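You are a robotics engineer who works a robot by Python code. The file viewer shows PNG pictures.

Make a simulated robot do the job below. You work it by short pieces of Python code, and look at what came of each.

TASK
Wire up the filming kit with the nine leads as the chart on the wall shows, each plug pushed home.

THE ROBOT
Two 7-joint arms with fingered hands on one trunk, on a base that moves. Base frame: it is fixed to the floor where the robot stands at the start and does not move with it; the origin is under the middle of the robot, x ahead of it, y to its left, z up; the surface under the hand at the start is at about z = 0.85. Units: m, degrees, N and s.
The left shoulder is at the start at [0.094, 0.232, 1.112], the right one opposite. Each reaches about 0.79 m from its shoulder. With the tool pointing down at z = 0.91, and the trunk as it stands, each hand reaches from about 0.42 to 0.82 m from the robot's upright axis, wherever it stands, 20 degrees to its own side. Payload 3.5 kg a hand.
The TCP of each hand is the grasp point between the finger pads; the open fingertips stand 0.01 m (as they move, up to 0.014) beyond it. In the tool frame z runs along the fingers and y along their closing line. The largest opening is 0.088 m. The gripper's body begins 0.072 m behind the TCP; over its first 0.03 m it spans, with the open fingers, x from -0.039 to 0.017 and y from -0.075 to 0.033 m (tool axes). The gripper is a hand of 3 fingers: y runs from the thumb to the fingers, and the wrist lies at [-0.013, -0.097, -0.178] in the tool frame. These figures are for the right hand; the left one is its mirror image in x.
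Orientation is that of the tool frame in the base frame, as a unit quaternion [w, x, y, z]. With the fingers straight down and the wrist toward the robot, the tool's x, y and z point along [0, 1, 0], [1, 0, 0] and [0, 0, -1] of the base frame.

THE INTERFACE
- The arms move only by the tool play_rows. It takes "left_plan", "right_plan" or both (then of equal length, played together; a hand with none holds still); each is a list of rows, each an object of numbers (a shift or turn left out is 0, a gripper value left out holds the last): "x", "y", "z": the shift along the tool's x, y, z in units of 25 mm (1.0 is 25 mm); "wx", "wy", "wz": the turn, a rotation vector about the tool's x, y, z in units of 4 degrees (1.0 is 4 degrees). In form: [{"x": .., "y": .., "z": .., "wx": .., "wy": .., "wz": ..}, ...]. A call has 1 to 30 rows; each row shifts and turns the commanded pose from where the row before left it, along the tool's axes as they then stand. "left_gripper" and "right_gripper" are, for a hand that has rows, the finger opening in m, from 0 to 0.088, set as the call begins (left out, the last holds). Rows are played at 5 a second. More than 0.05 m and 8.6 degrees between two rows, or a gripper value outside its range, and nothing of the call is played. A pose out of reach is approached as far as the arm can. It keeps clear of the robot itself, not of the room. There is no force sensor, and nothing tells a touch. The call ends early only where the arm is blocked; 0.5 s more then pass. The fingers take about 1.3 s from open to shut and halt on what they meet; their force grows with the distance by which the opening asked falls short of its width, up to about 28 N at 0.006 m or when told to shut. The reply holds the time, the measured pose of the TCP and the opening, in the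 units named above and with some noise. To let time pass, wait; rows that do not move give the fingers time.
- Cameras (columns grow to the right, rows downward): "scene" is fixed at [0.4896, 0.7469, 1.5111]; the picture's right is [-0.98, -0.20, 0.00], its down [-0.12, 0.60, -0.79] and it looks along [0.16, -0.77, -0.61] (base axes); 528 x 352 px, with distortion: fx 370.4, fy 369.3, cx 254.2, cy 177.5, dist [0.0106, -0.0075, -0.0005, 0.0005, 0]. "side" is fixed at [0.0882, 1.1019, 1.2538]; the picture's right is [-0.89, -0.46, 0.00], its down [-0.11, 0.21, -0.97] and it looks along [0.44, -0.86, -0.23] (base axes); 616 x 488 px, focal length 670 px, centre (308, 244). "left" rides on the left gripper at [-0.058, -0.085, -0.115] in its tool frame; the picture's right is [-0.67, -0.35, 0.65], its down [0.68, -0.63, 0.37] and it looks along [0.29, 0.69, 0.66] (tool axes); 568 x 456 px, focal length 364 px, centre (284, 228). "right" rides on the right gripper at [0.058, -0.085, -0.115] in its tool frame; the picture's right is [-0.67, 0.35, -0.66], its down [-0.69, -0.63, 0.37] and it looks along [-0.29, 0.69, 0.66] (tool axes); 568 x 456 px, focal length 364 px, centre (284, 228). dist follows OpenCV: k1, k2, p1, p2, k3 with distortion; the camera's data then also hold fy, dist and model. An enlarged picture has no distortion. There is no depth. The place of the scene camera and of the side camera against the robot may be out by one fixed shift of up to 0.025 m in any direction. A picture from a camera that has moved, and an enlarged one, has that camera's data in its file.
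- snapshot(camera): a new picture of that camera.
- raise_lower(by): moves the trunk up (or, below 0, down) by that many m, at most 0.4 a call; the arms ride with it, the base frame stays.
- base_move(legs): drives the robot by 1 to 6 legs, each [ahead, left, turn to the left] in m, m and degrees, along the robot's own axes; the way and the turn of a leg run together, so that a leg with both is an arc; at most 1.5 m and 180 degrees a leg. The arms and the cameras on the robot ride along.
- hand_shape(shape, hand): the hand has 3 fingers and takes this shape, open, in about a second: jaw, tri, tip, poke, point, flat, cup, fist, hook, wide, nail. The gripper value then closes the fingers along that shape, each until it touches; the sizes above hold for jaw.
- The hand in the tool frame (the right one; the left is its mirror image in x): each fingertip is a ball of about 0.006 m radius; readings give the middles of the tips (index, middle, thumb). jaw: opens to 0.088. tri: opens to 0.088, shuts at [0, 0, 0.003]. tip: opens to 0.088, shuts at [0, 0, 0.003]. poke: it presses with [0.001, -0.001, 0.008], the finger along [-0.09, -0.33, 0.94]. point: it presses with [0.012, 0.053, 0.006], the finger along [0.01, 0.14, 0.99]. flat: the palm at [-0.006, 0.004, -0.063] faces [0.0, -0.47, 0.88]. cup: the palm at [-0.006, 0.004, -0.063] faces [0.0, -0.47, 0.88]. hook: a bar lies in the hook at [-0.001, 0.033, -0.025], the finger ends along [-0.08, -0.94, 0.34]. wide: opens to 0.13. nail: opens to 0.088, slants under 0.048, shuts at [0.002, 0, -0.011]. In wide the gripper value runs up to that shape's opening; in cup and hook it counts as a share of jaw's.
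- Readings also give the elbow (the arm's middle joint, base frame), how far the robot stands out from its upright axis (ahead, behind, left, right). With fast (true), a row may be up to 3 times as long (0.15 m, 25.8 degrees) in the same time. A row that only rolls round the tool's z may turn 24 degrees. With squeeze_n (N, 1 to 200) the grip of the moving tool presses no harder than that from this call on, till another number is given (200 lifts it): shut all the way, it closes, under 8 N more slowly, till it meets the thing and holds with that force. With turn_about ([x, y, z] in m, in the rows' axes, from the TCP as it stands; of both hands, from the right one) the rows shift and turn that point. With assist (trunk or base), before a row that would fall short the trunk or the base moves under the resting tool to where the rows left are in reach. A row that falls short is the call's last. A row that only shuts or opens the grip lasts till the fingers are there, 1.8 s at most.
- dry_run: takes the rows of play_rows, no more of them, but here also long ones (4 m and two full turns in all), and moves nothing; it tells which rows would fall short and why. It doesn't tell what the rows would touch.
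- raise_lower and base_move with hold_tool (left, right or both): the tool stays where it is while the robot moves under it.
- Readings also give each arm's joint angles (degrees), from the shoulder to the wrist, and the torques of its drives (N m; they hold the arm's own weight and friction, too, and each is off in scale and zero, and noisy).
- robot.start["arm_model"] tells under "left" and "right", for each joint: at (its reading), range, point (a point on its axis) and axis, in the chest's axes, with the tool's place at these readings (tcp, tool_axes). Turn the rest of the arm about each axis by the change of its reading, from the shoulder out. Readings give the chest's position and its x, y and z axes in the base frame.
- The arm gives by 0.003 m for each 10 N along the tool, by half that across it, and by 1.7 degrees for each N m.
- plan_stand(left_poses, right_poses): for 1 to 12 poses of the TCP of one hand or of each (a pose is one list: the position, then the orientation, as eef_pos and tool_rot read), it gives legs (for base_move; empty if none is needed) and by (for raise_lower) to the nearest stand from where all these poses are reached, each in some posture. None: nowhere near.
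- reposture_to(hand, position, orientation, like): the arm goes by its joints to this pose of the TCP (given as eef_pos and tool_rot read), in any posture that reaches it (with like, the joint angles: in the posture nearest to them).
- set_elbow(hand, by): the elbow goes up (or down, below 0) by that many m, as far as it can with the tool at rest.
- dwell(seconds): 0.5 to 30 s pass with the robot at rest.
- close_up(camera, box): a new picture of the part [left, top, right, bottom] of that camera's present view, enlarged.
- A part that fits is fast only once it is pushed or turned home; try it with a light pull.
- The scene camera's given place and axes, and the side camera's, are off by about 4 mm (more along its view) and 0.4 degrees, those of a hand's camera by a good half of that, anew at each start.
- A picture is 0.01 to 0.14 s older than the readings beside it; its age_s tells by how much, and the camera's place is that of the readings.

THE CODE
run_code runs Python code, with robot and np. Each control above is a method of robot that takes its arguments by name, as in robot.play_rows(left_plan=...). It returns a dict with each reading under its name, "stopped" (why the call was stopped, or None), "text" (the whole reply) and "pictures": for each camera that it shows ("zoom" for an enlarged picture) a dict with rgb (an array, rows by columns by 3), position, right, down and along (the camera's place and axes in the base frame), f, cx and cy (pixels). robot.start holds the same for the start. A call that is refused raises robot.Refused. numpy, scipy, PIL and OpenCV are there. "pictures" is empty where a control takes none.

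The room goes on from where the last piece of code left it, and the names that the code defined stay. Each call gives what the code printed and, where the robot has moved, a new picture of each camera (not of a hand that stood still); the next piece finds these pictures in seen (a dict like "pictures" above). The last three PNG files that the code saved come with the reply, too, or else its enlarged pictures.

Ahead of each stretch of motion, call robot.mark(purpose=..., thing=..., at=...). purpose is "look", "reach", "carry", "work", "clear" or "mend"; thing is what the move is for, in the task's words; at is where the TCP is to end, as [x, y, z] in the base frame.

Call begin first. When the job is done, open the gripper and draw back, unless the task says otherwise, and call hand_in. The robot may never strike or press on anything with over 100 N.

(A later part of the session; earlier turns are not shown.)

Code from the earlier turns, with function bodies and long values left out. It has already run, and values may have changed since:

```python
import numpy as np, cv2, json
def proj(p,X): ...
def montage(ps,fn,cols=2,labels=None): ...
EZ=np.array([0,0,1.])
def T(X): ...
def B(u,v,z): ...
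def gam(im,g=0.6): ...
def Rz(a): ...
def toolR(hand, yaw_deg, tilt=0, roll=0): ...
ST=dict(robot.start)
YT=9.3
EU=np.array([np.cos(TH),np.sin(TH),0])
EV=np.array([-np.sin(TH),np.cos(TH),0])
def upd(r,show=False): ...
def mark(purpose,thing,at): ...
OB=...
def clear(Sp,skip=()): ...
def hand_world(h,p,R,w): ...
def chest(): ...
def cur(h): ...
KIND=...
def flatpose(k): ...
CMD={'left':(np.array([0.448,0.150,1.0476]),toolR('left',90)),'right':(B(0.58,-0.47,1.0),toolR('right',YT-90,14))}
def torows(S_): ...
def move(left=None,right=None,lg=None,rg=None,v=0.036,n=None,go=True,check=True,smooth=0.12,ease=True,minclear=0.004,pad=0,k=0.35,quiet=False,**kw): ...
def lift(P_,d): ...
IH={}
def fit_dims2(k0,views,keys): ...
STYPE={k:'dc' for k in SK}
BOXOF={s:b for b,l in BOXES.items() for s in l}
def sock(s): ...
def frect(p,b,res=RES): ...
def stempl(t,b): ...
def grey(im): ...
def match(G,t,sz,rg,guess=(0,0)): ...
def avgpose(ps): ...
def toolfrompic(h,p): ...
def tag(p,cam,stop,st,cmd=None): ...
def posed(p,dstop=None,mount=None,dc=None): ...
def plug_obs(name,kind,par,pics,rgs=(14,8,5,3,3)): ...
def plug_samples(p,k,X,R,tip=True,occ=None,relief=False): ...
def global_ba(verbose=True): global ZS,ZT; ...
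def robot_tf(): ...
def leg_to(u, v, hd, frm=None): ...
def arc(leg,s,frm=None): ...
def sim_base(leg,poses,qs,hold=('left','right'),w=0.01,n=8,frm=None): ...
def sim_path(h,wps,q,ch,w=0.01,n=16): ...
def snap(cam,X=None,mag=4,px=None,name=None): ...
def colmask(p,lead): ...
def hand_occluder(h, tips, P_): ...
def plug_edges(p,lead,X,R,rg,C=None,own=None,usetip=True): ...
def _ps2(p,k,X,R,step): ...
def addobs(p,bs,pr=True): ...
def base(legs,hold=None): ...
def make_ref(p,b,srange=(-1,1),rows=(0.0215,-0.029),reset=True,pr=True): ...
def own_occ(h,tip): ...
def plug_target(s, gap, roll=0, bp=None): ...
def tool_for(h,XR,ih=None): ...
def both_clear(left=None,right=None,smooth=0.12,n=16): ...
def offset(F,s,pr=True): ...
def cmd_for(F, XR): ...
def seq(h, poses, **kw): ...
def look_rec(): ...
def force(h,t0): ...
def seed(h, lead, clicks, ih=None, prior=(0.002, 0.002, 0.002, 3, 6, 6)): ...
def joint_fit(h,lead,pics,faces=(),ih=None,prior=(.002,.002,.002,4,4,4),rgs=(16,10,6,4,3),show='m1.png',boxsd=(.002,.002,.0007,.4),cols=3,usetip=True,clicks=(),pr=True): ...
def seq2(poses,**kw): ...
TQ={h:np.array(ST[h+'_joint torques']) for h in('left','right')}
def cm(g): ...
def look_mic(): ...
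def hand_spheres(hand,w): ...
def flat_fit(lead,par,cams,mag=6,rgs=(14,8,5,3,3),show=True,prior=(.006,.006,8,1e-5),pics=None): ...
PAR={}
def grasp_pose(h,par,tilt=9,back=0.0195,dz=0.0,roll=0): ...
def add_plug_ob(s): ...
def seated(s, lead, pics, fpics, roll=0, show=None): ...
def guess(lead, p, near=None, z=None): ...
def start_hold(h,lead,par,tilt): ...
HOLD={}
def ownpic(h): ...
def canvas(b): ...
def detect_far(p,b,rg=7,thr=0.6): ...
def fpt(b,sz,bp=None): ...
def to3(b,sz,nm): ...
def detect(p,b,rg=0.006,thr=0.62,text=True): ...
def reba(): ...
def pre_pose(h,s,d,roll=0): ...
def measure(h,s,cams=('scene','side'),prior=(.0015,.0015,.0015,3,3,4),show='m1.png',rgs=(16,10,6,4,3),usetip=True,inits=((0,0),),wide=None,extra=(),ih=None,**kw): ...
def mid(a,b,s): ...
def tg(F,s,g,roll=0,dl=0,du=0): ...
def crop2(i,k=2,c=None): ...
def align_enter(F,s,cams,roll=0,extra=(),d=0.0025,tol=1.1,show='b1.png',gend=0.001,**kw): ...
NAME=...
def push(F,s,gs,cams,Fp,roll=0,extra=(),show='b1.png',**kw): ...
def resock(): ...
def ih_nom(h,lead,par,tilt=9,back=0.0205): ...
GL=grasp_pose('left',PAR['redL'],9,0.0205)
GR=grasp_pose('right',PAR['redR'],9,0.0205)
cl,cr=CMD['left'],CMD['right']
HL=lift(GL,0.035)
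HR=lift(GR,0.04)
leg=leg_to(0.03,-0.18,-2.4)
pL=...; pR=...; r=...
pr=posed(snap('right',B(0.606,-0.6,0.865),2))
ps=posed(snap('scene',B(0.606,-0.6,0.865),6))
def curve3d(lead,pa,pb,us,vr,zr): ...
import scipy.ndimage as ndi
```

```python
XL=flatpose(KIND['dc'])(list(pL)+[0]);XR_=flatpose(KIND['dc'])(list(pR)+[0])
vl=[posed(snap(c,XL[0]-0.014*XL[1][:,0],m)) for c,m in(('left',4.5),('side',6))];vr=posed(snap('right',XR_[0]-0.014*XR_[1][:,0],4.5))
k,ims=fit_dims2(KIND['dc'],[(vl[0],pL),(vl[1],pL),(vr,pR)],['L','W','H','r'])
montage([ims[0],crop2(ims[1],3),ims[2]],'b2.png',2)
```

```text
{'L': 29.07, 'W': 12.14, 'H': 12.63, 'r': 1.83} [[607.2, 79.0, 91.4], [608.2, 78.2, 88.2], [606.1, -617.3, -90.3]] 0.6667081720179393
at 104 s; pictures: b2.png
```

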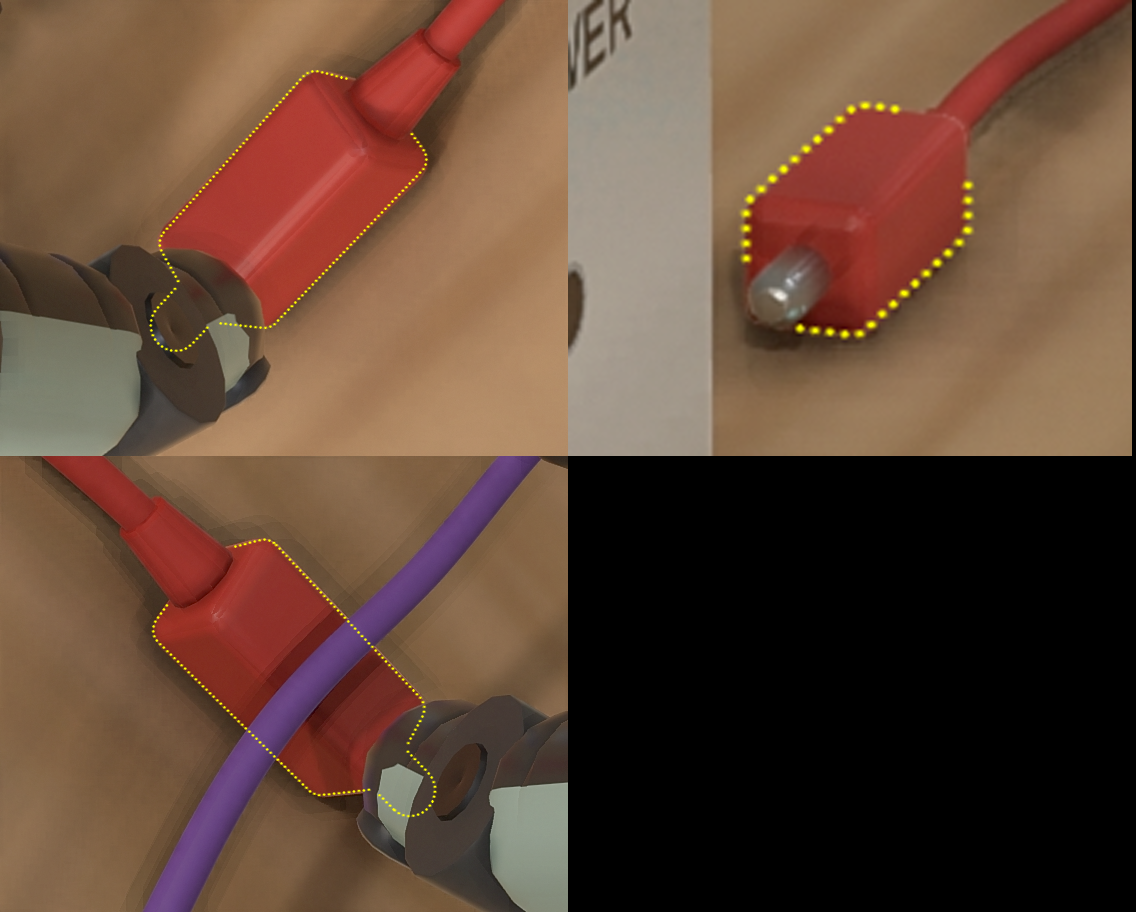

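```python
KIND['dc'].update(W=0.0122,H=0.0123,L=0.0297)
PAR['redL']=np.array([0.6076,0.079,90.]);PAR['redR']=np.array([0.6062,-0.6176,-90.])
GL=grasp_pose('left',PAR['redL'],9,0.0212);GR=grasp_pose('right',PAR['redR'],9,0.0212);print(T(GL[0]),T(GR[0]))
mark('reach','red lead plugs',GR[0])
r=move(left=[lift(GL,0.018),GL],right=[(GR[0]+0.027*EV+0.024*EZ,GR[1]),(GR[0]+0.027*EV+0.004*EZ,GR[1]),(GR[0]+0.013*EV+0.001*EZ,GR[1]),GR],lg=0.027,n=9,smooth=0.06,pad=1)
if r:
    pL,imL=flat_fit('red',PAR['redL'],['left'],prior=(.002,.002,3,1e-5))
    pR,imR=flat_fit('red',PAR['redR'],['right'],prior=(.002,.002,3,1e-5))
    montage([imL[0],imR[0],crop2(snap('side',GL[0],6)['rgb']),crop2(snap('scene',GR[0],6)['rgb'])],'b2.png',2)
```

```text
[0.6076 0.0573 0.8606] [ 0.6062 -0.5959  0.8606]
left: hand (0.0689, 'lamp', 0, 0) arm (0.0952, 'table', 1, 9) joint margin (21, 4, 8) ikerr 0.0000 end [103.  85. -70. 123.  94. -95.  94.] sw -83
right: hand (0.056, 'michead', 47, 0) arm (0.0278, 'sidewall', 5, 9) joint margin (32, 4, 5) ikerr 0.0002 end [ 95. 100. -69. 109.  94. -70.  55.] sw 84
9 rows; ['every row is in reach']
left at [0.6084 0.0562 0.8609] err mm [ 0.8 -1.1  0.3] deg 0.44 w 0.0275 q [103.0, 86.0, -69.6, 123.4, 94.0, -95.4, 93.8] elbow [0.3556 0.2882 1.0419]
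right at [ 0.6067 -0.5965  0.8615] err mm [ 0.5 -0.6  0.9] deg 0.59 w 0.027 q [94.0, 100.8, -68.1, 110.0, 94.4, -69.9, 55.0] elbow [ 0.2408 -0.6996  1.0487]
red [ 0.6084  0.079  89.3923] [68]
red [  0.6071  -0.6178 -88.752 ] [62]
at 107 s; pictures: scene, right, left, side, b2.png
```

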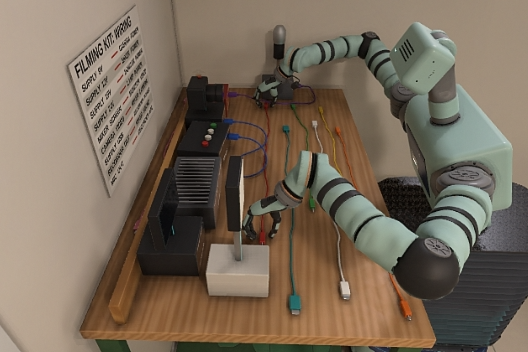

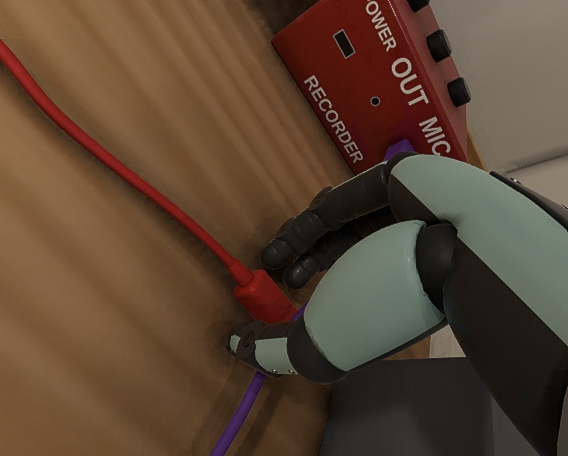

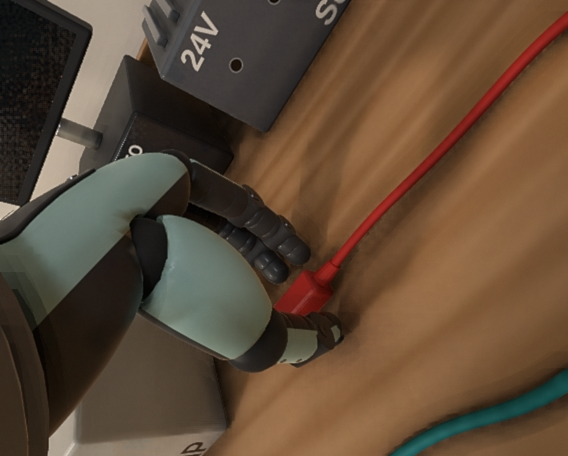

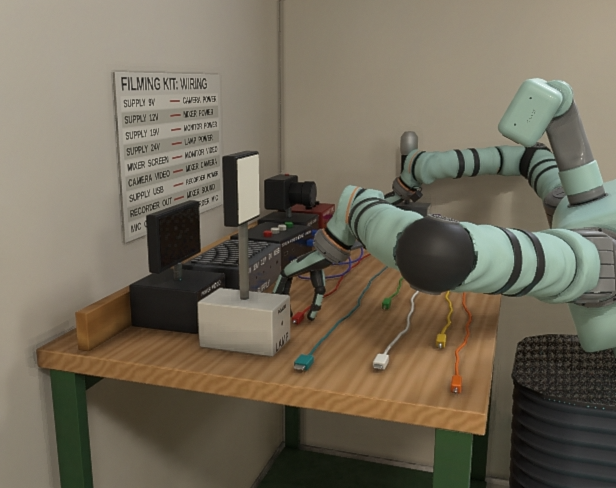

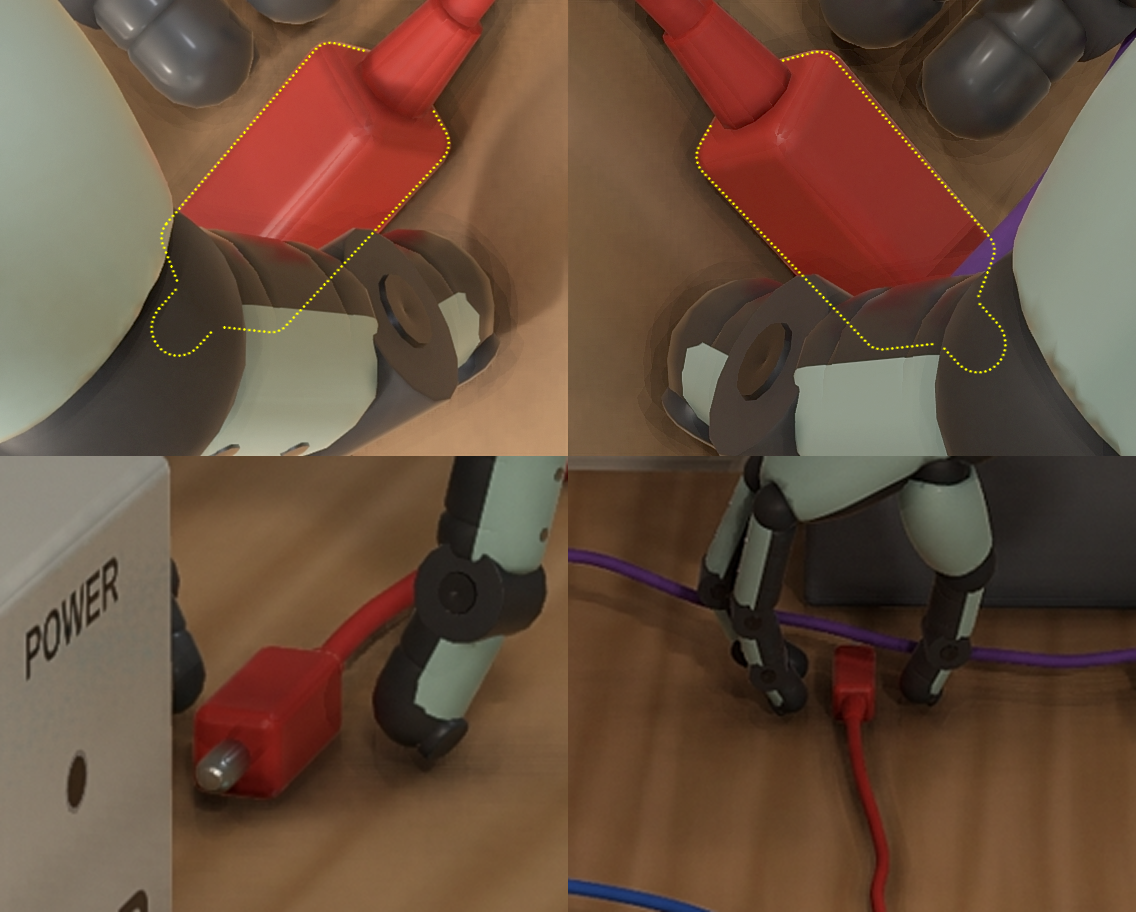

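```python
P=(CMD['left'][0]+0.0013*EV,CMD['left'][1])
r=upd(robot.play_rows(left_plan=torows([CMD['left'],P])+[{}]*3,right_plan=[{}]*4,left_gripper=0.0,right_gripper=0.0,squeeze_n=15));CMD['left']=P
for h in CMD: print(h,ST[h+'_width'],ST[h+'_fingertips'],T(cur(h)[0]))
start_hold('left','red',pL,9);start_hold('right','red',pR,9)
FL=joint_fit('left','red',[ownpic('left'),snap('side',GL[0],6)],prior=(.002,.002,.001,4,3,5),show='b1.png',cols=2)
FR=joint_fit('right','red',[ownpic('right'),snap('scene',GR[0],6)],prior=(.002,.002,.001,4,3,5),show='b2.png',cols=2)
```

```text
left 0.0088 [[-0.0056, 0.009, 0.0027], [0.0091, 0.0094, 0.0027], [-0.0008, -0.012, 0.0019]] [0.6083 0.0589 0.8613]
right 0.0084 [[0.005, 0.009, 0.0033], [-0.0102, 0.0086, 0.0025], [-0.0003, -0.0122, 0.0027]] [ 0.6072 -0.5967  0.861 ]
left left:41pts med0.60; side:42pts med0.44
  in hand: front mm [19.9 -0.1 -2.5] roll/pitch-down/yaw [ 1.6 -0.3 -3.1] maxprior 0.3 score 65
right right:47pts med0.46; scene:7pts med0.45
  in hand: front mm [18.3 -2.1 -2.5] roll/pitch-down/yaw [-3.   4.3  3.1] maxprior 0.1 score 41
at 108 s; pictures: scene, right, left, side, b1.png, b2.png
```

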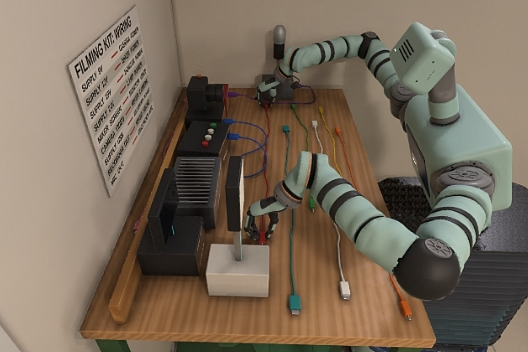

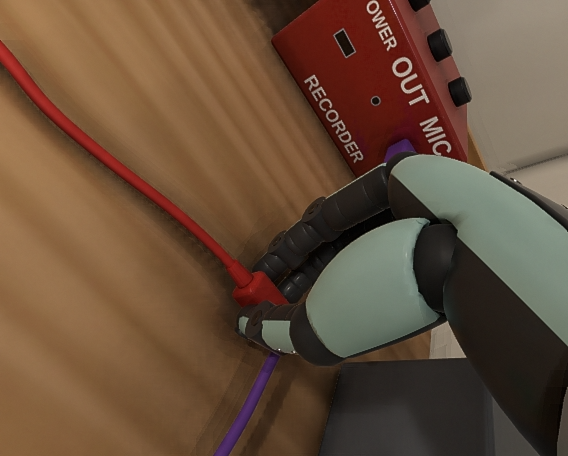

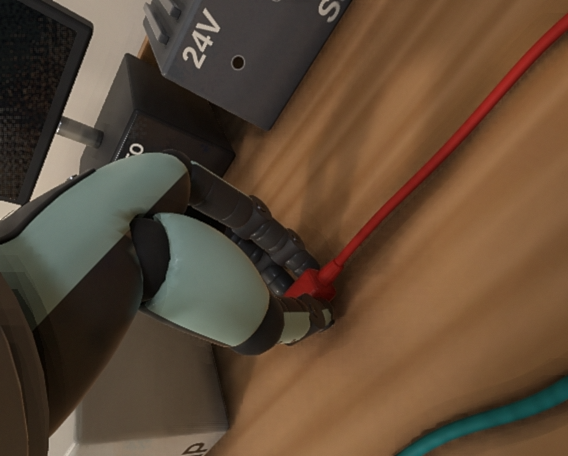

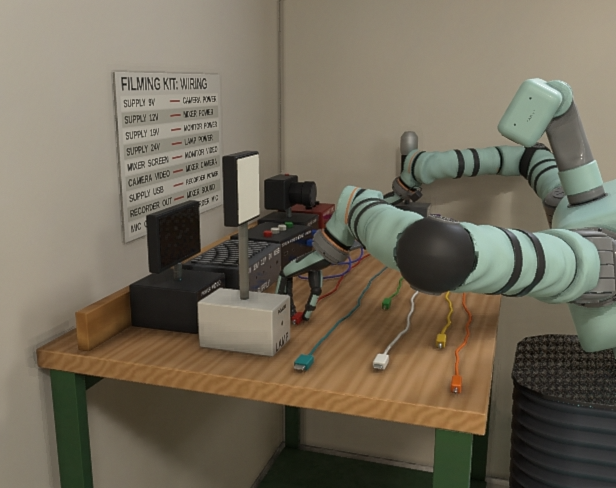

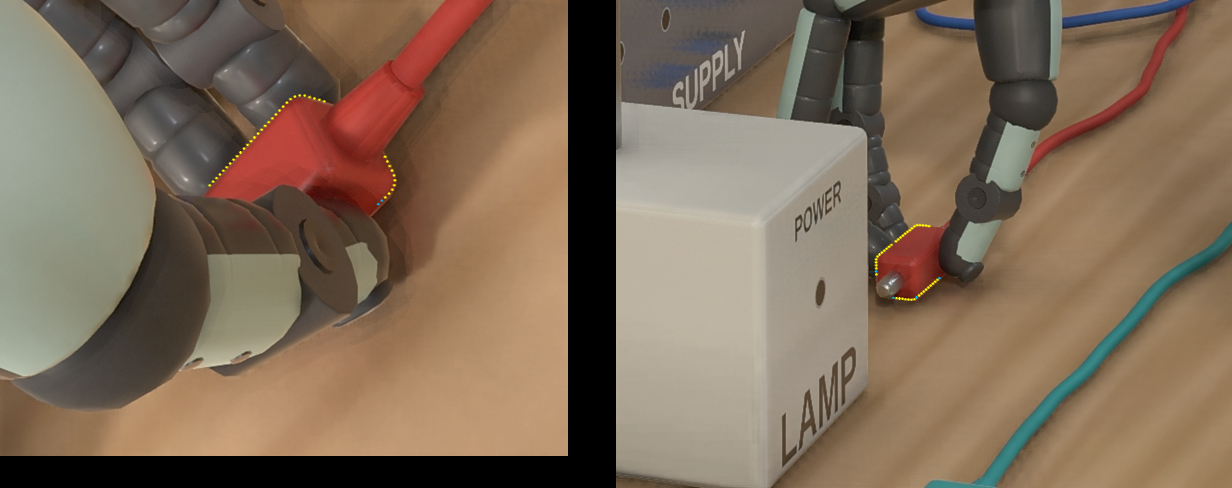

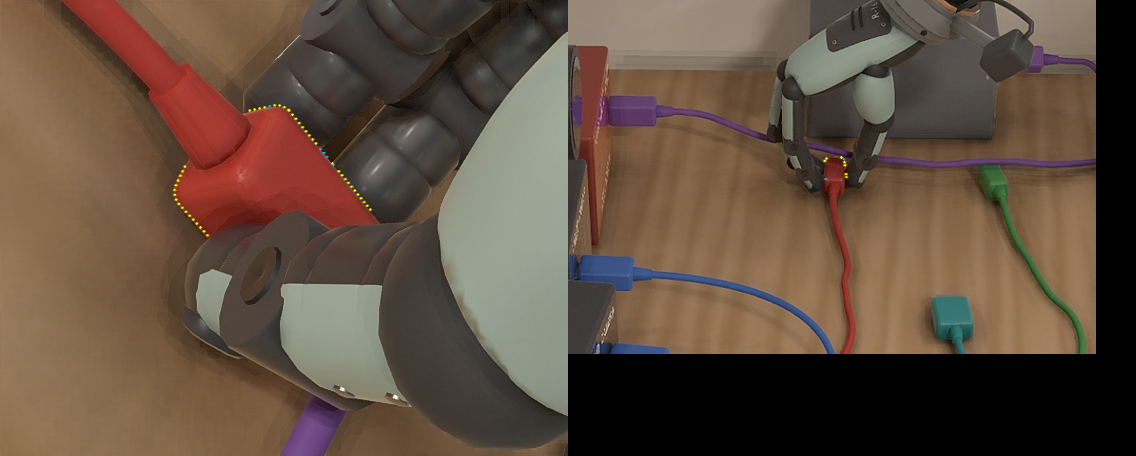

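```python
IH['left']=FL['ih'];IH['right']=FR['ih']
ch=chest()
def hclear(h,P,w,keys): 
    Sp=hand_world(h,*P,w);return {k:clear(Sp,[x for x in OB if x!=k])[0] for k in keys}
for roll in(-10,0,10,20):
    P=tool_for('right',plug_target('cam_power',-0.002,roll));P0=pre_pose('right','cam_power',0.007,roll)
    print(roll,hclear('right',P,0.009,['lens','lens2','lens3','plug_cam_video','cambase','rec','knobs']),hclear('right',P,0.021,['plug_cam_video']))
    c=CMD['right'];sim_path('right',[c,(c[0]+0.04*EV+0.01*EZ,c[1]),(B(0.64,-0.50,0.92),toolR('right',YT-35,9)),P0],ST['right_joint angles'],ch,0.009)
for roll in(0,10):
    P=tool_for('left',plug_target('su_9',-0.002,roll));P0=pre_pose('left','su_9',0.007,roll);c=CMD['left']
    print(hclear('left',P,0.009,['supply','panel','lamp']));sim_path('left',[c,(c[0]-0.03*EV+0.035*EZ,c[1]),(B(0.625,-0.06,0.92),toolR('left',YT+35,9)),P0],ST['left_joint angles'],ch,0.009)
print(OB['supply'],OB['cambase'],OB['rail'],OB['mixerA'],OB['mixerB'],OB['mixerC'],OB['mon'],OB['screen'])
```

```text
-10 {'lens': 0.0084, 'lens2': 0.0084, 'lens3': 0.0098, 'plug_cam_video': -0.0043, 'cambase': 0.0015, 'rec': 0.0434, 'knobs': 0.0648} {'plug_cam_video': -0.007}
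  right: hand (-0.0042, 'plug_cam_video', 14, 16) arm (0.0276, 'sidewall', 5, 0) joint margin (23, 5, 16) ikerr 0.0000 end [103.  63. -59.  63. 141. -96. -42.] sw 101
0 {'lens': 0.0097, 'lens2': 0.0097, 'lens3': 0.0085, 'plug_cam_video': -0.0017, 'cambase': 0.0015, 'rec': 0.0363, 'knobs': 0.0596} {'plug_cam_video': -0.003}
  right: hand (-0.0016, 'plug_cam_video', 14, 16) arm (0.0276, 'sidewall', 5, 0) joint margin (16, 5, 16) ikerr 0.0000 end [ 99.  64. -55.  60. 148. -94. -47.] sw 103
10 {'lens': 0.0107, 'lens2': 0.0092, 'lens3': 0.0078, 'plug_cam_video': 0.0027, 'cambase': 0.0015, 'rec': 0.0304, 'knobs': 0.0538} {'plug_cam_video': -0.0013}
  right: hand (0.0028, 'plug_cam_video', 14, 16) arm (0.0261, 'michead', 9, 14) joint margin (8, 5, 16) ikerr 0.0000 end [ 95.  64. -52.  57. 156. -93. -51.] sw 106
20 {'lens': 0.0109, 'lens2': 0.0086, 'lens3': 0.0068, 'plug_cam_video': 0.0059, 'cambase': 0.0015, 'rec': 0.0256, 'knobs': 0.0446} {'plug_cam_video': 0.0025}
  right: hand (0.006, 'plug_cam_video', 13, 16) arm (0.014, 'michead', 9, 14) joint margin (1, 5, 16) ikerr 0.0001 end [ 90.  63. -47.  54. 163. -93. -55.] sw 109
{'supply': -0.0007, 'panel': 0.1012, 'lamp': 0.1619}
  left: hand (0.0178, 'supply', 6, 16) arm (0.0461, 'panel', 9, 16) joint margin (21, 4, 0) ikerr 0.0000 end [ 99.  54. -51.  78. 128. -86. -16.] sw -104
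{'supply': -0.0008, 'panel': 0.1335, 'lamp': 0.1862}
  left: hand (0.0177, 'supply', 6, 16) arm (0.0604, 'panel', 9, 14) joint margin (21, 4, 0) ikerr 0.0000 end [105.  51. -56.  75. 127. -94. -11.] sw -100
(0.7205, 0.842, -0.171, 0.033, 0.85, 0.927) (0.7447, 0.865, -0.494, -0.385, 0.85, 0.924) (0.865, 0.889, -0.76, 0.28, 0.85, 0.911) (0.7265, 0.853, -0.25, -0.187, 0.85, 0.924) (0.722, 0.846, -0.295, -0.25, 0.85, 0.924) (0.716, 0.84, -0.353, -0.295, 0.85, 0.924) (0.7395, 0.86, 0.063, 0.168, 0.85, 0.924) (0.793, 0.816, 0.04, 0.19, 0.95, 1.045)
at 108 s; pictures: none, as the robot has not moved
```

```python
cl,cr=CMD['left'],CMD['right'];RR=8
PR=pre_pose('right','cam_power',0.007,RR);PL=pre_pose('left','su_9',0.006,0)
wR=[(cr[0]+0.022*EV+0.002*EZ,cr[1]),(cr[0]+0.045*EV+0.018*EZ,cr[1]),(B(0.63,-0.50,0.915),toolR('right',YT-40,9,4)),(PR[0]-0.035*EU+0.008*EZ-0.004*EV,PR[1]),PR]
wL=[(cl[0]-0.012*EV+0.022*EZ,cl[1]),(B(0.61,-0.03,0.915),toolR('left',YT+48,9)),(PL[0]-0.035*EU+0.008*EZ+0.004*EV,PL[1]),PL]
mark('carry','red lead to CAMERA POWER and SUPPLY 9V',PR[0]);print(both_clear(wL,wR))
r=move(left=wL,right=wR,minclear=0.001,pad=1,v=0.03,smooth=0.08)
if r:
    for h in CMD: TQ[h]=np.array(ST[h+'_joint torques'])
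    F=measure('right','cam_power',cams=('scene','side','left'),extra=('mx',),prior=(.002,.002,.002,3,4,4),show='b1.png',inits=((0,0),(-4,0),(-4,-3)))
```

```text
(0.277, 16)
left: hand (0.0168, 'supply', 6, 22) arm (0.0454, 'panel', 9, 22) joint margin (21, 4, 0) ikerr 0.0001 end [100.  54. -53.  78. 129. -85. -17.] sw -103
right: hand (0.002, 'plug_cam_video', 14, 22) arm (0.0245, 'michead', 10, 18) joint margin (9, 5, 20) ikerr 0.0002 end [ 96.  65. -54.  58. 155. -92. -51.] sw 104
22 rows; ['every row is in reach']
left at [ 0.689  -0.107   0.8924] err mm [ 1.3  1.  -1.2] deg 0.38 w 0.008 q [99.5, 54.7, -51.1, 79.1, 128.1, -85.6, -15.4] elbow [0.4562 0.1775 0.9847]
right at [ 0.7098 -0.4541  0.8904] err mm [ 0.5  0.3 -2.3] deg 0.52 w 0.0063 q [94.7, 64.4, -49.6, 59.6, 152.1, -94.0, -48.0] elbow [ 0.3956 -0.6167  0.9884]
right right:51pts med0.30; left:11pts med1.08; right/cam:2f rms0.09; scene/cam:2f rms0.20; left/cam:8f rms0.10; side/mx:2f rms0.10; left/mx:2f rms0.05
  in hand: front mm [18.1 -3.6  0. ] roll/pitch-down/yaw [-5.3 -0.2  1. ] maxprior 0.3 score 48 [48, 44, 46]
  tip vs cam_power: depth -7.26 left -2.66 up 0.56 mm | yaw -2.9 pitch-up 3.7 roll 5.5 | sd [0.3  0.39 0.21 0.81 0.62 1.28]
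at 113 s; pictures: scene, right, left, side, b1.png
```

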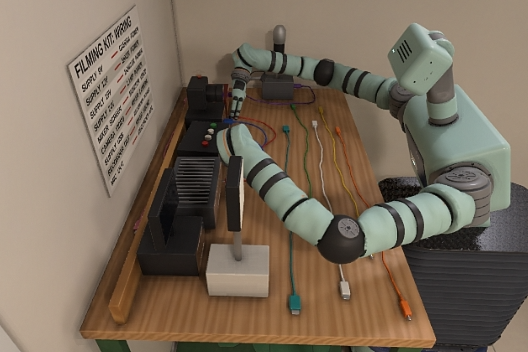

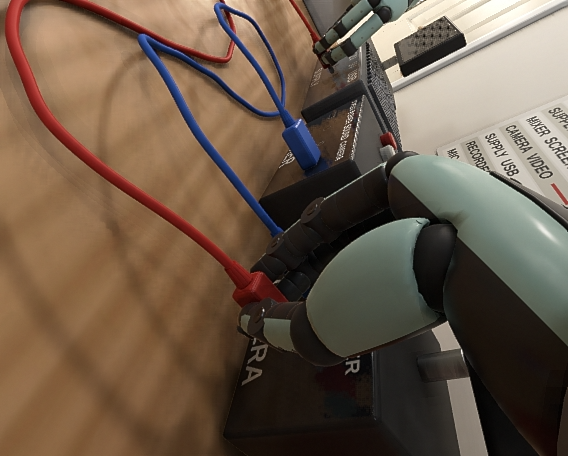

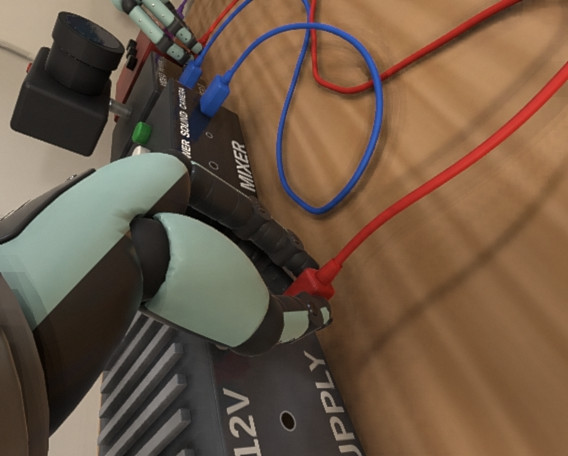

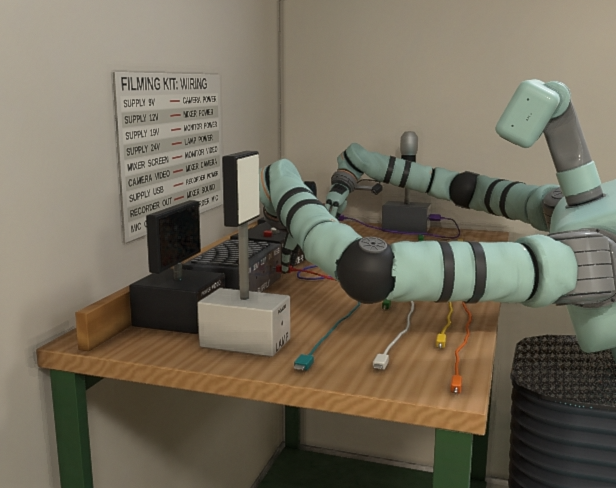

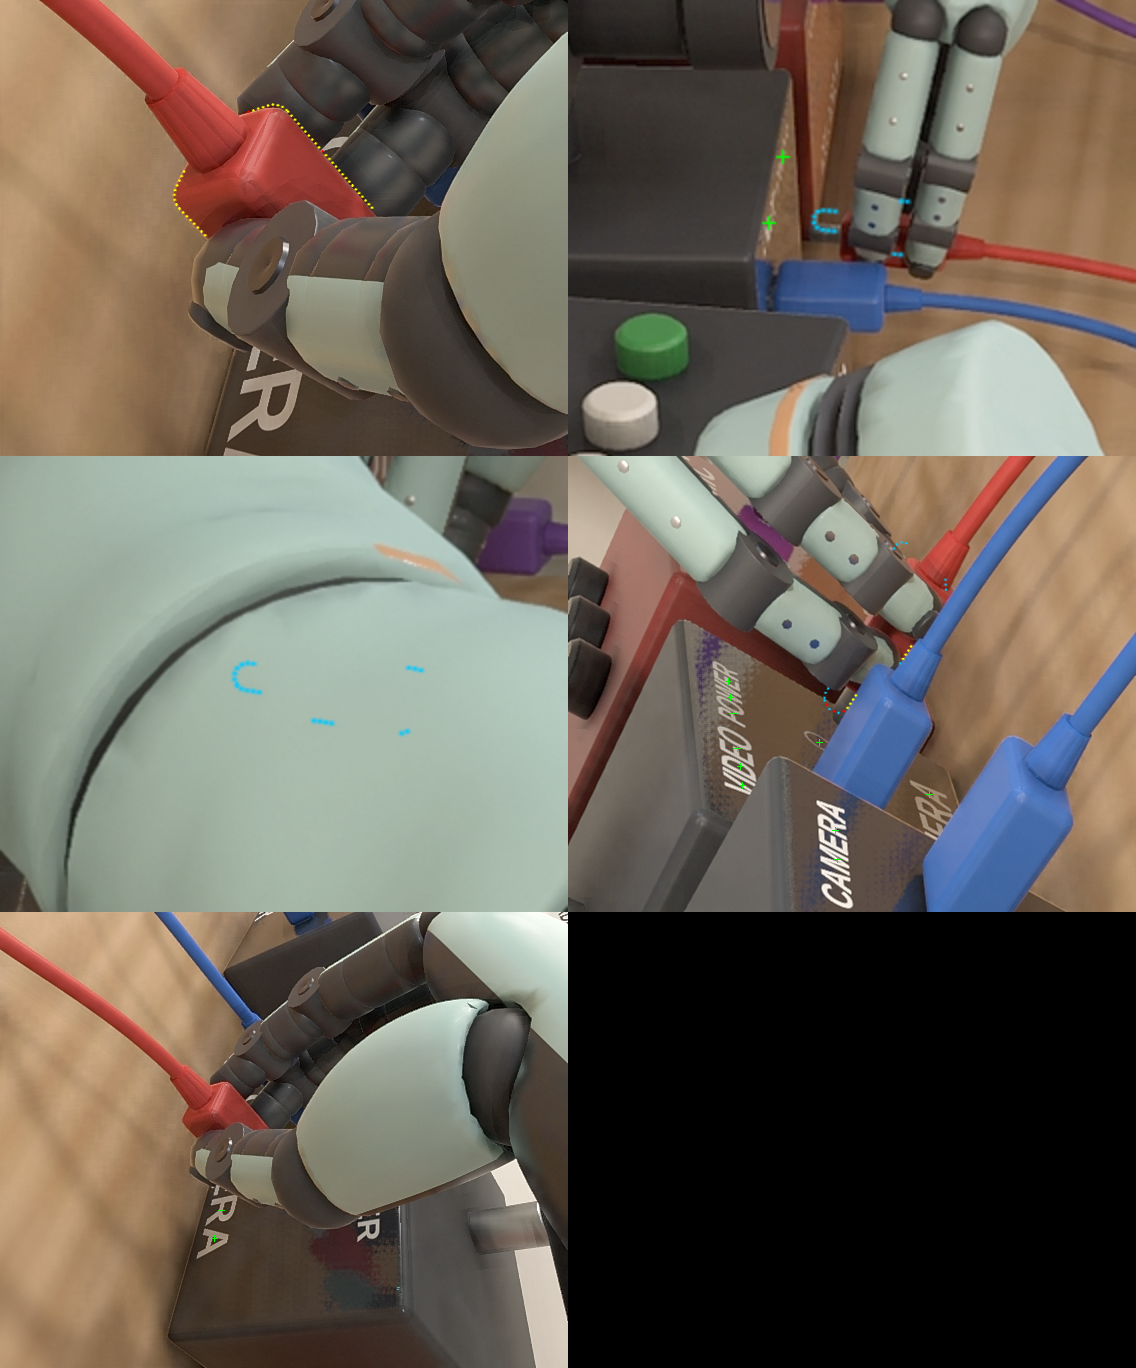

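```python
Xt=sock('cam_power')-0.012*EU
a=F['pics'][1];b=snap('left',Xt,6)
def zgrid(p,c,k=6,step=10):
    w,h=int(284/k),int(228/k);x0,y0=int(c[0])-w,int(c[1])-h
    im=cv2.resize(gam(p['rgb'])[y0:y0+2*h,x0:x0+2*w],None,fx=k,fy=k,interpolation=cv2.INTER_CUBIC)
    for x in range(-(-x0//step)*step,x0+2*w,step):
        X=int((x-x0+0.5)*k-0.5);cv2.line(im,(X,0),(X,8),(255,255,0),1);cv2.putText(im,str(x),(X-12,20),0,0.35,(255,255,0),1)
    for y in range(-(-y0//step)*step,y0+2*h,step):
        Y=int((y-y0+0.5)*k-0.5);cv2.line(im,(0,Y),(8,Y),(255,255,0),1);cv2.putText(im,str(y),(10,Y+4),0,0.35,(255,255,0),1)
    for x in range(-(-x0//step)*step,x0+2*w,step):
        for y in range(-(-y0//step)*step,y0+2*h,step): cv2.circle(im,(int((x-x0+0.5)*k-0.5),int((y-y0+0.5)*k-0.5)),1,(0,255,255),-1)
    return im
montage([zgrid(a,proj(posed(a),Xt)+[15,0],6),zgrid(b,proj(posed(b),Xt),4),zgrid(b,proj(posed(b),Xt-0.04*EU),4)],'b2.png',2)
```

```text
Traceback (most recent call last):
  File "code111", line 13, in <module>
    montage([zgrid(a,proj(posed(a),Xt)+[15,0],6),zgrid(b,proj(posed(b),Xt),4),zgrid(b,proj(posed(b),Xt-0.04*EU),4)],'b2.png',2)
                                                                              ~~~~~^^^^^^^^^^^^^^^^^^^^^^^^^^^^^^^
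  File "code111", line 5, in zgrid
    im=cv2.resize(gam(p['rgb'])[y0:y0+2*h,x0:x0+2*w],None,fx=k,fy=k,interpolation=cv2.INTER_CUBIC)
cv2.error: OpenCV(4.12.0) /io/opencv/modules/imgproc/src/resize.cpp:4208: error: (-215:Assertion failed) !ssize.empty() in function 'resize'
at 113 s; pictures: 665_zoom.png
```

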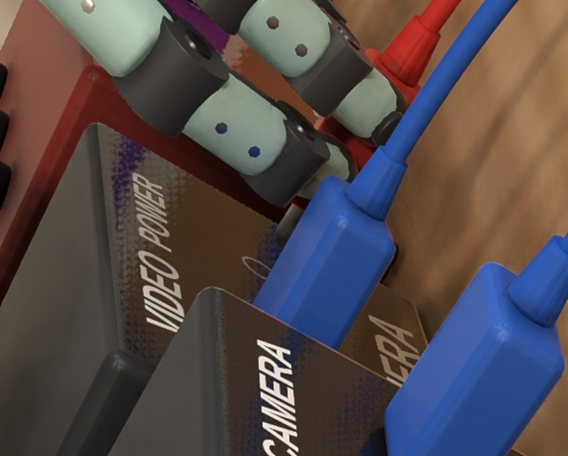

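```python
def zgrid(p,c,k=6,step=10):
    w,h=int(284/k),int(228/k);H,W=p['rgb'].shape[:2];x0,y0=int(np.clip(c[0]-w,0,W-2*w)),int(np.clip(c[1]-h,0,H-2*h))
    im=cv2.resize(np.ascontiguousarray(gam(p['rgb'])[y0:y0+2*h,x0:x0+2*w]),None,fx=k,fy=k,interpolation=cv2.INTER_CUBIC)
    xs=range(-(-x0//step)*step,x0+2*w,step);ys=range(-(-y0//step)*step,y0+2*h,step);f=lambda a,a0:int((a-a0+0.5)*k-0.5)
    for x in xs: cv2.putText(im,str(x),(f(x,x0)-12,12),0,0.35,(255,255,0),1)
    for y in ys: cv2.putText(im,str(y),(2,f(y,y0)+4),0,0.35,(255,255,0),1)
    for x in xs:
        for y in ys: cv2.circle(im,(f(x,x0),f(y,y0)),1,(0,255,255),-1)
    return im
montage([zgrid(a,proj(posed(a),Xt)+[15,0],6),zgrid(b,(290,225),5),zgrid(b,(410,50),4)],'b2.png',2)
```

```text
at 113 s; pictures: b2.png
```

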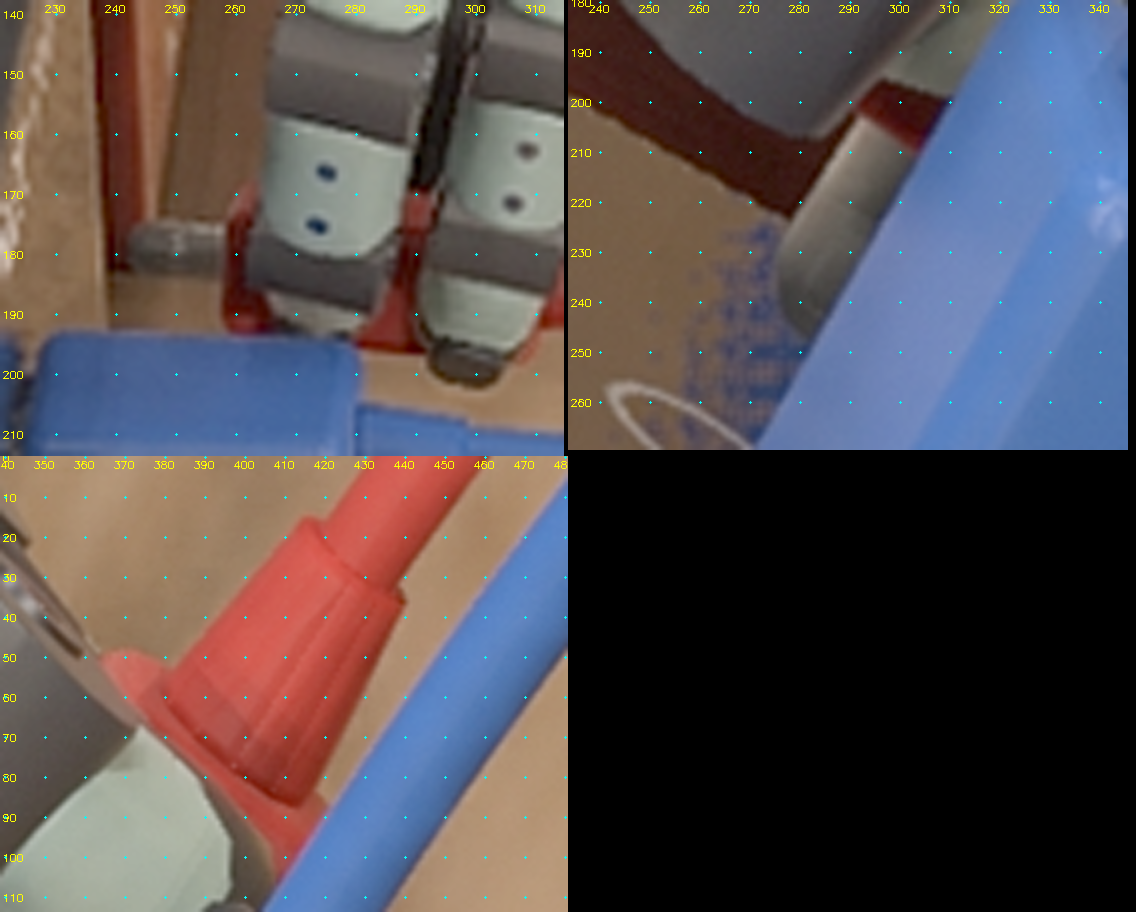

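```python
po=F['pics'][0]
ck=[(a,(0.0095,0,0),(242.5,179)),(a,(0.0,0,0),(258,179.3)),(b,(-0.0397,0,0),(427,25)),(b,(0.0,0,0),(303,208)),(po,(-0.0397,0,0),(167,87))]
ih=seed('right','red',ck,prior=(.003,.003,.003,3,6,6))
F=measure('right','cam_power',cams=('scene','left'),extra=('mx',),prior=(.001,.001,.001,5,2,2),show='b1.png',ih=ih,rgs=(10,6,4,3))
```

```text
seed [ 1.3  1.8  0.7 -0.  -5.5  0. ] [-0.5 -0.2  0.2  0.4 -1.5  0.7  0.3 -0.3 -1.2 -0.4]
right right:51pts med0.64; scene:14pts med0.44; left:10pts med1.20; right/cam:2f rms0.18; scene/cam:2f rms0.24; left/cam:8f rms0.13; left/mx:2f rms0.07
  in hand: front mm [18.6 -2.1 -1.6] roll/pitch-down/yaw [-5.5  1.1  2.8] maxprior 0.9 score 52 
  tip vs cam_power: depth -5.61 left 0.16 up -1.84 mm | yaw -0.9 pitch-up 2.6 roll 5.2 | sd [0.2  0.35 0.21 0.64 0.51 1.28]
at 113 s; pictures: b1.png
```

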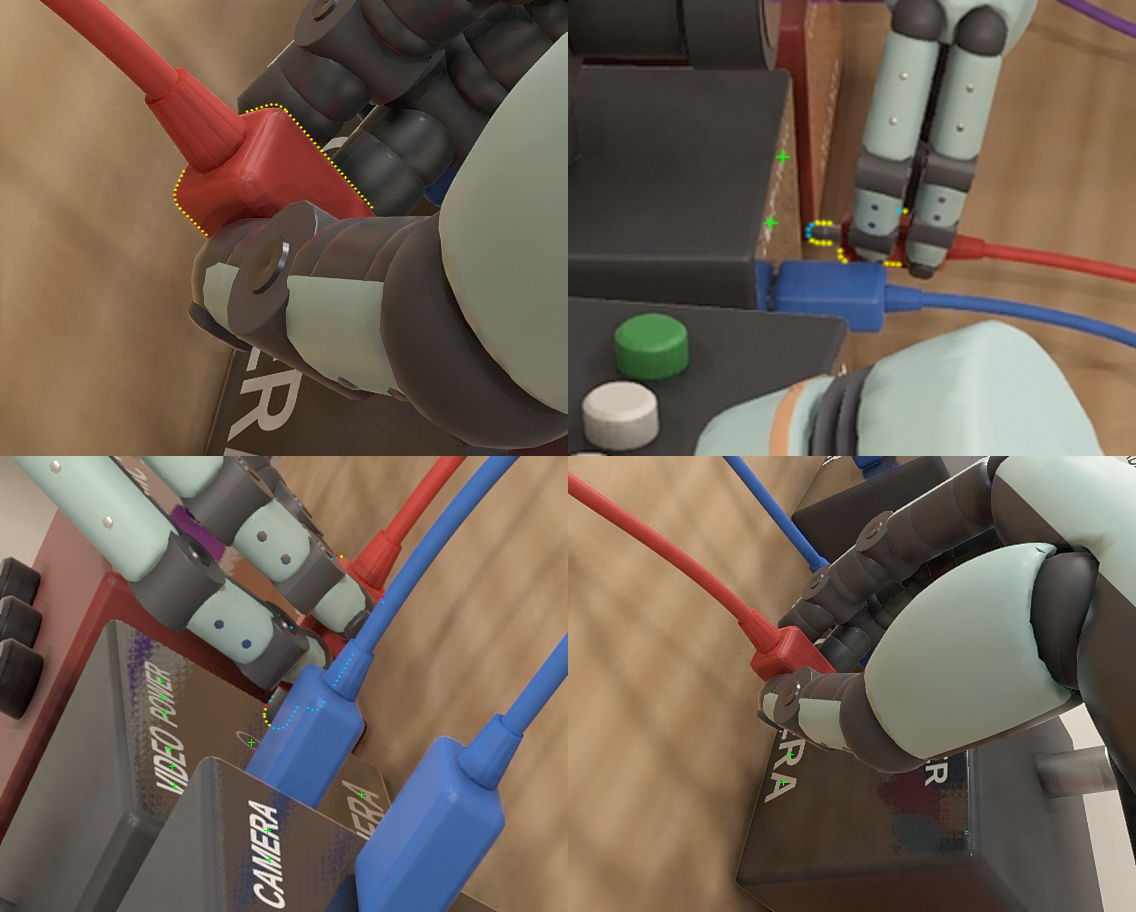

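```python
FR=F;IH['right']=F['ih']
FL=measure('left','su_9',cams=('scene','side','right'),prior=(.002,.002,.002,3,4,4),show='b1.png',inits=((0,0),(3,0),(-3,0),(0,3),(0,-3)))
```

```text
left left:37pts med0.66; scene:22pts med0.73; side:57pts med0.27; right:35pts med0.30; left/su:7f rms0.12; scene/su:3f rms0.57; side/su:7f rms0.17; right/su:15f rms0.23
  in hand: front mm [20.8 -0.6 -3.3] roll/pitch-down/yaw [ 1.4 -0.1 -1.1] maxprior 0.6 score 123 [122, 122, 121, 123, 121]
  tip vs su_9: depth -3.02 left 0.76 up -1.67 mm | yaw 2.3 pitch-up -0.1 roll -0.4 | sd [0.1  0.24 0.1  0.53 0.29 1.07]
at 113 s; pictures: b1.png
```

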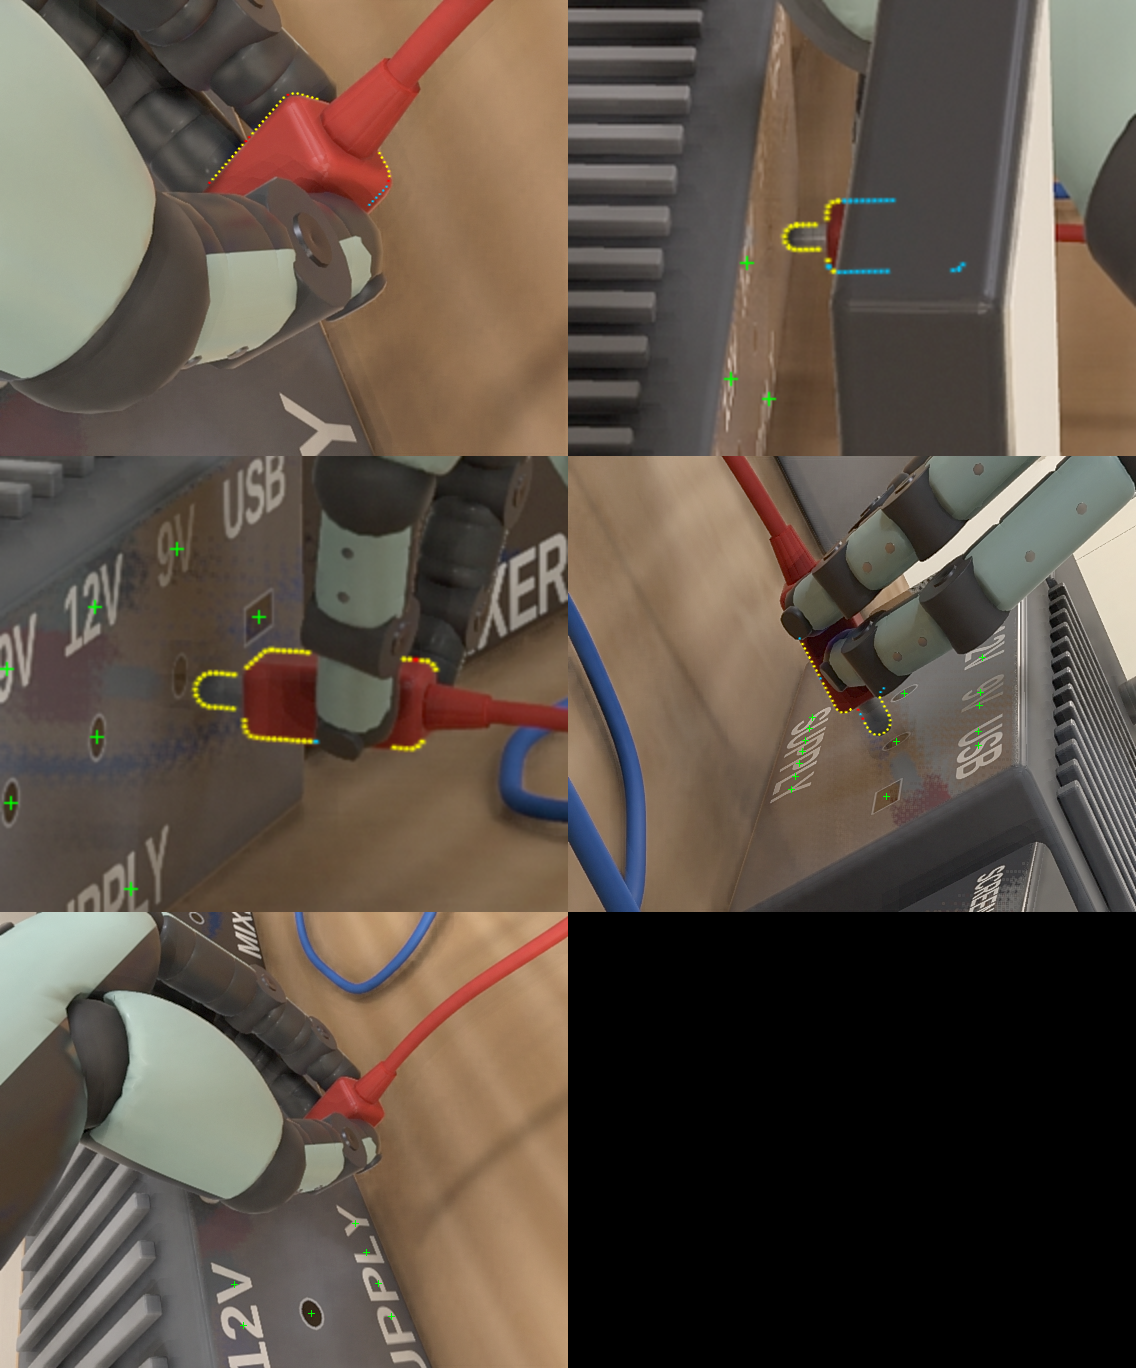

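```python
def job(F,s,cams,roll=None,extra=()):
    return dict(F=F,G=F,s=s,h=F['h'],cams=cams,roll=F['off'][5] if roll is None and 'td' in KIND[STYPE[s]] else (roll or 0),extra=extra,tl=KIND[STYPE[s]]['tl'])
def remeasure(J,prior,usetip,show=True,rgs=(10,6,4,3)):
    ims=[]
    for j in J:
        j['G']=G=measure(j['h'],j['s'],cams=j['cams'],extra=j['extra'],prior=prior,show=None,usetip=usetip,ih=j['G']['ih'],rgs=rgs);print('  box',G['bp'][BOXOF[j['s']]].round(4))
        ims+=[i if p['cam'] in CMD else crop2(i) for i,p in zip(G['ims'],G['pics'])]
    if show: montage([cv2.resize(i,(426,342),interpolation=cv2.INTER_AREA) for i in ims],'b1.png',max(len(j['cams']) for j in J)+1 if len(J)>1 or len(J[0]['cams'])<3 else 2)
def align(J,d=0.0022):
    P={j['h']:tg(j['G'],j['s'],j['tl']+min(d,max(0.0015,-j['G']['off'][0]/1000)),j['roll']) for j in J}
    seq2({h:[mid(CMD[h],p,0.6),p] for h,p in P.items()})
    for j in J: TQ[j['h']]=np.array(ST[j['h']+'_joint torques'])
    remeasure(J,(.0006,.0006,.0006,1.5,1.5,1.5),True)
    for j in J: j['F']=j['G'];IH[j['h']]=j['G']['ih']
def side_comp(j,g): return (1 if j['h']=='left' else -1)*j.get('kc',0.25)*max(0,-g-0.0015)+j.get('dl',0)
def drive(J,gs,meas=True,**kw):
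    seq2({j['h']:[tg(j['F'],j['s'],g,j['roll'],side_comp(j,g),j.get('du',0)) for g in (gs(j) if callable(gs) else gs)] for j in J})
    for j in J: j['g']=(gs(j) if callable(gs) else gs)[-1]
    if meas: remeasure(J,(.002,.001,.001,2,2,2),False,rgs=(16,10,6,4,3),**kw)
def enter(J,gend=0.001):
    n=max(max(3,int(np.ceil((j['tl']-gend)/0.0035))+1) for j in J)
    mark('work',' and '.join(f"{HOLD[j['h']]} plug into {NAME[j['s']]}" for j in J),tg(J[0]['F'],J[0]['s'],0,J[0]['roll'])[0])
    drive(J,lambda j:np.linspace(j['tl']+0.0012,gend,n))
J=[job(FR,'cam_power',('scene','left'),extra=('mx',)),job(FL,'su_9',('side','right'))]
align(J)
```

```text
right reading minus command mm [ 0.5  0.1 -0.5] deg 0.42 w 0.0063 force [-0.  -0.7  1.3]
left reading minus command mm [ 0.8  0.  -0.2] deg 0.36 w 0.008 force [-0.4  0.   0.2]
right right:52pts med0.65; scene:13pts med1.01; left:23pts med0.84; right/cam:2f rms0.40; scene/cam:2f rms0.47; left/cam:7f rms0.11; left/mx:3f rms0.06
  in hand: front mm [18.6 -2.4 -1.3] roll/pitch-down/yaw [-6.2  0.4  2.1] maxprior 1.3 score 59 
  tip vs cam_power: depth -2.39 left -0.60 up 0.89 mm | yaw -0.6 pitch-up 1.3 roll 4.6 | sd [0.16 0.29 0.15 0.54 0.4  1.02]
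  box [ 0.7438 -0.4383  0.8914  0.276 ]
left left:36pts med0.58; side:58pts med0.28; right:34pts med0.26; left/su:7f rms0.10; side/su:7f rms0.15; right/su:16f rms0.24
  in hand: front mm [20.9 -0.7 -3.3] roll/pitch-down/yaw [ 1.4 -0.3 -1.1] maxprior 0.5 score 105 
  tip vs su_9: depth -2.88 left 0.44 up -0.82 mm | yaw 0.1 pitch-up -0.1 roll -0.3 | sd [0.1  0.24 0.1  0.51 0.28 0.89]
  box [ 0.722  -0.0681  0.8911  1.3039]
at 113 s; pictures: scene, right, side, b1.png
```

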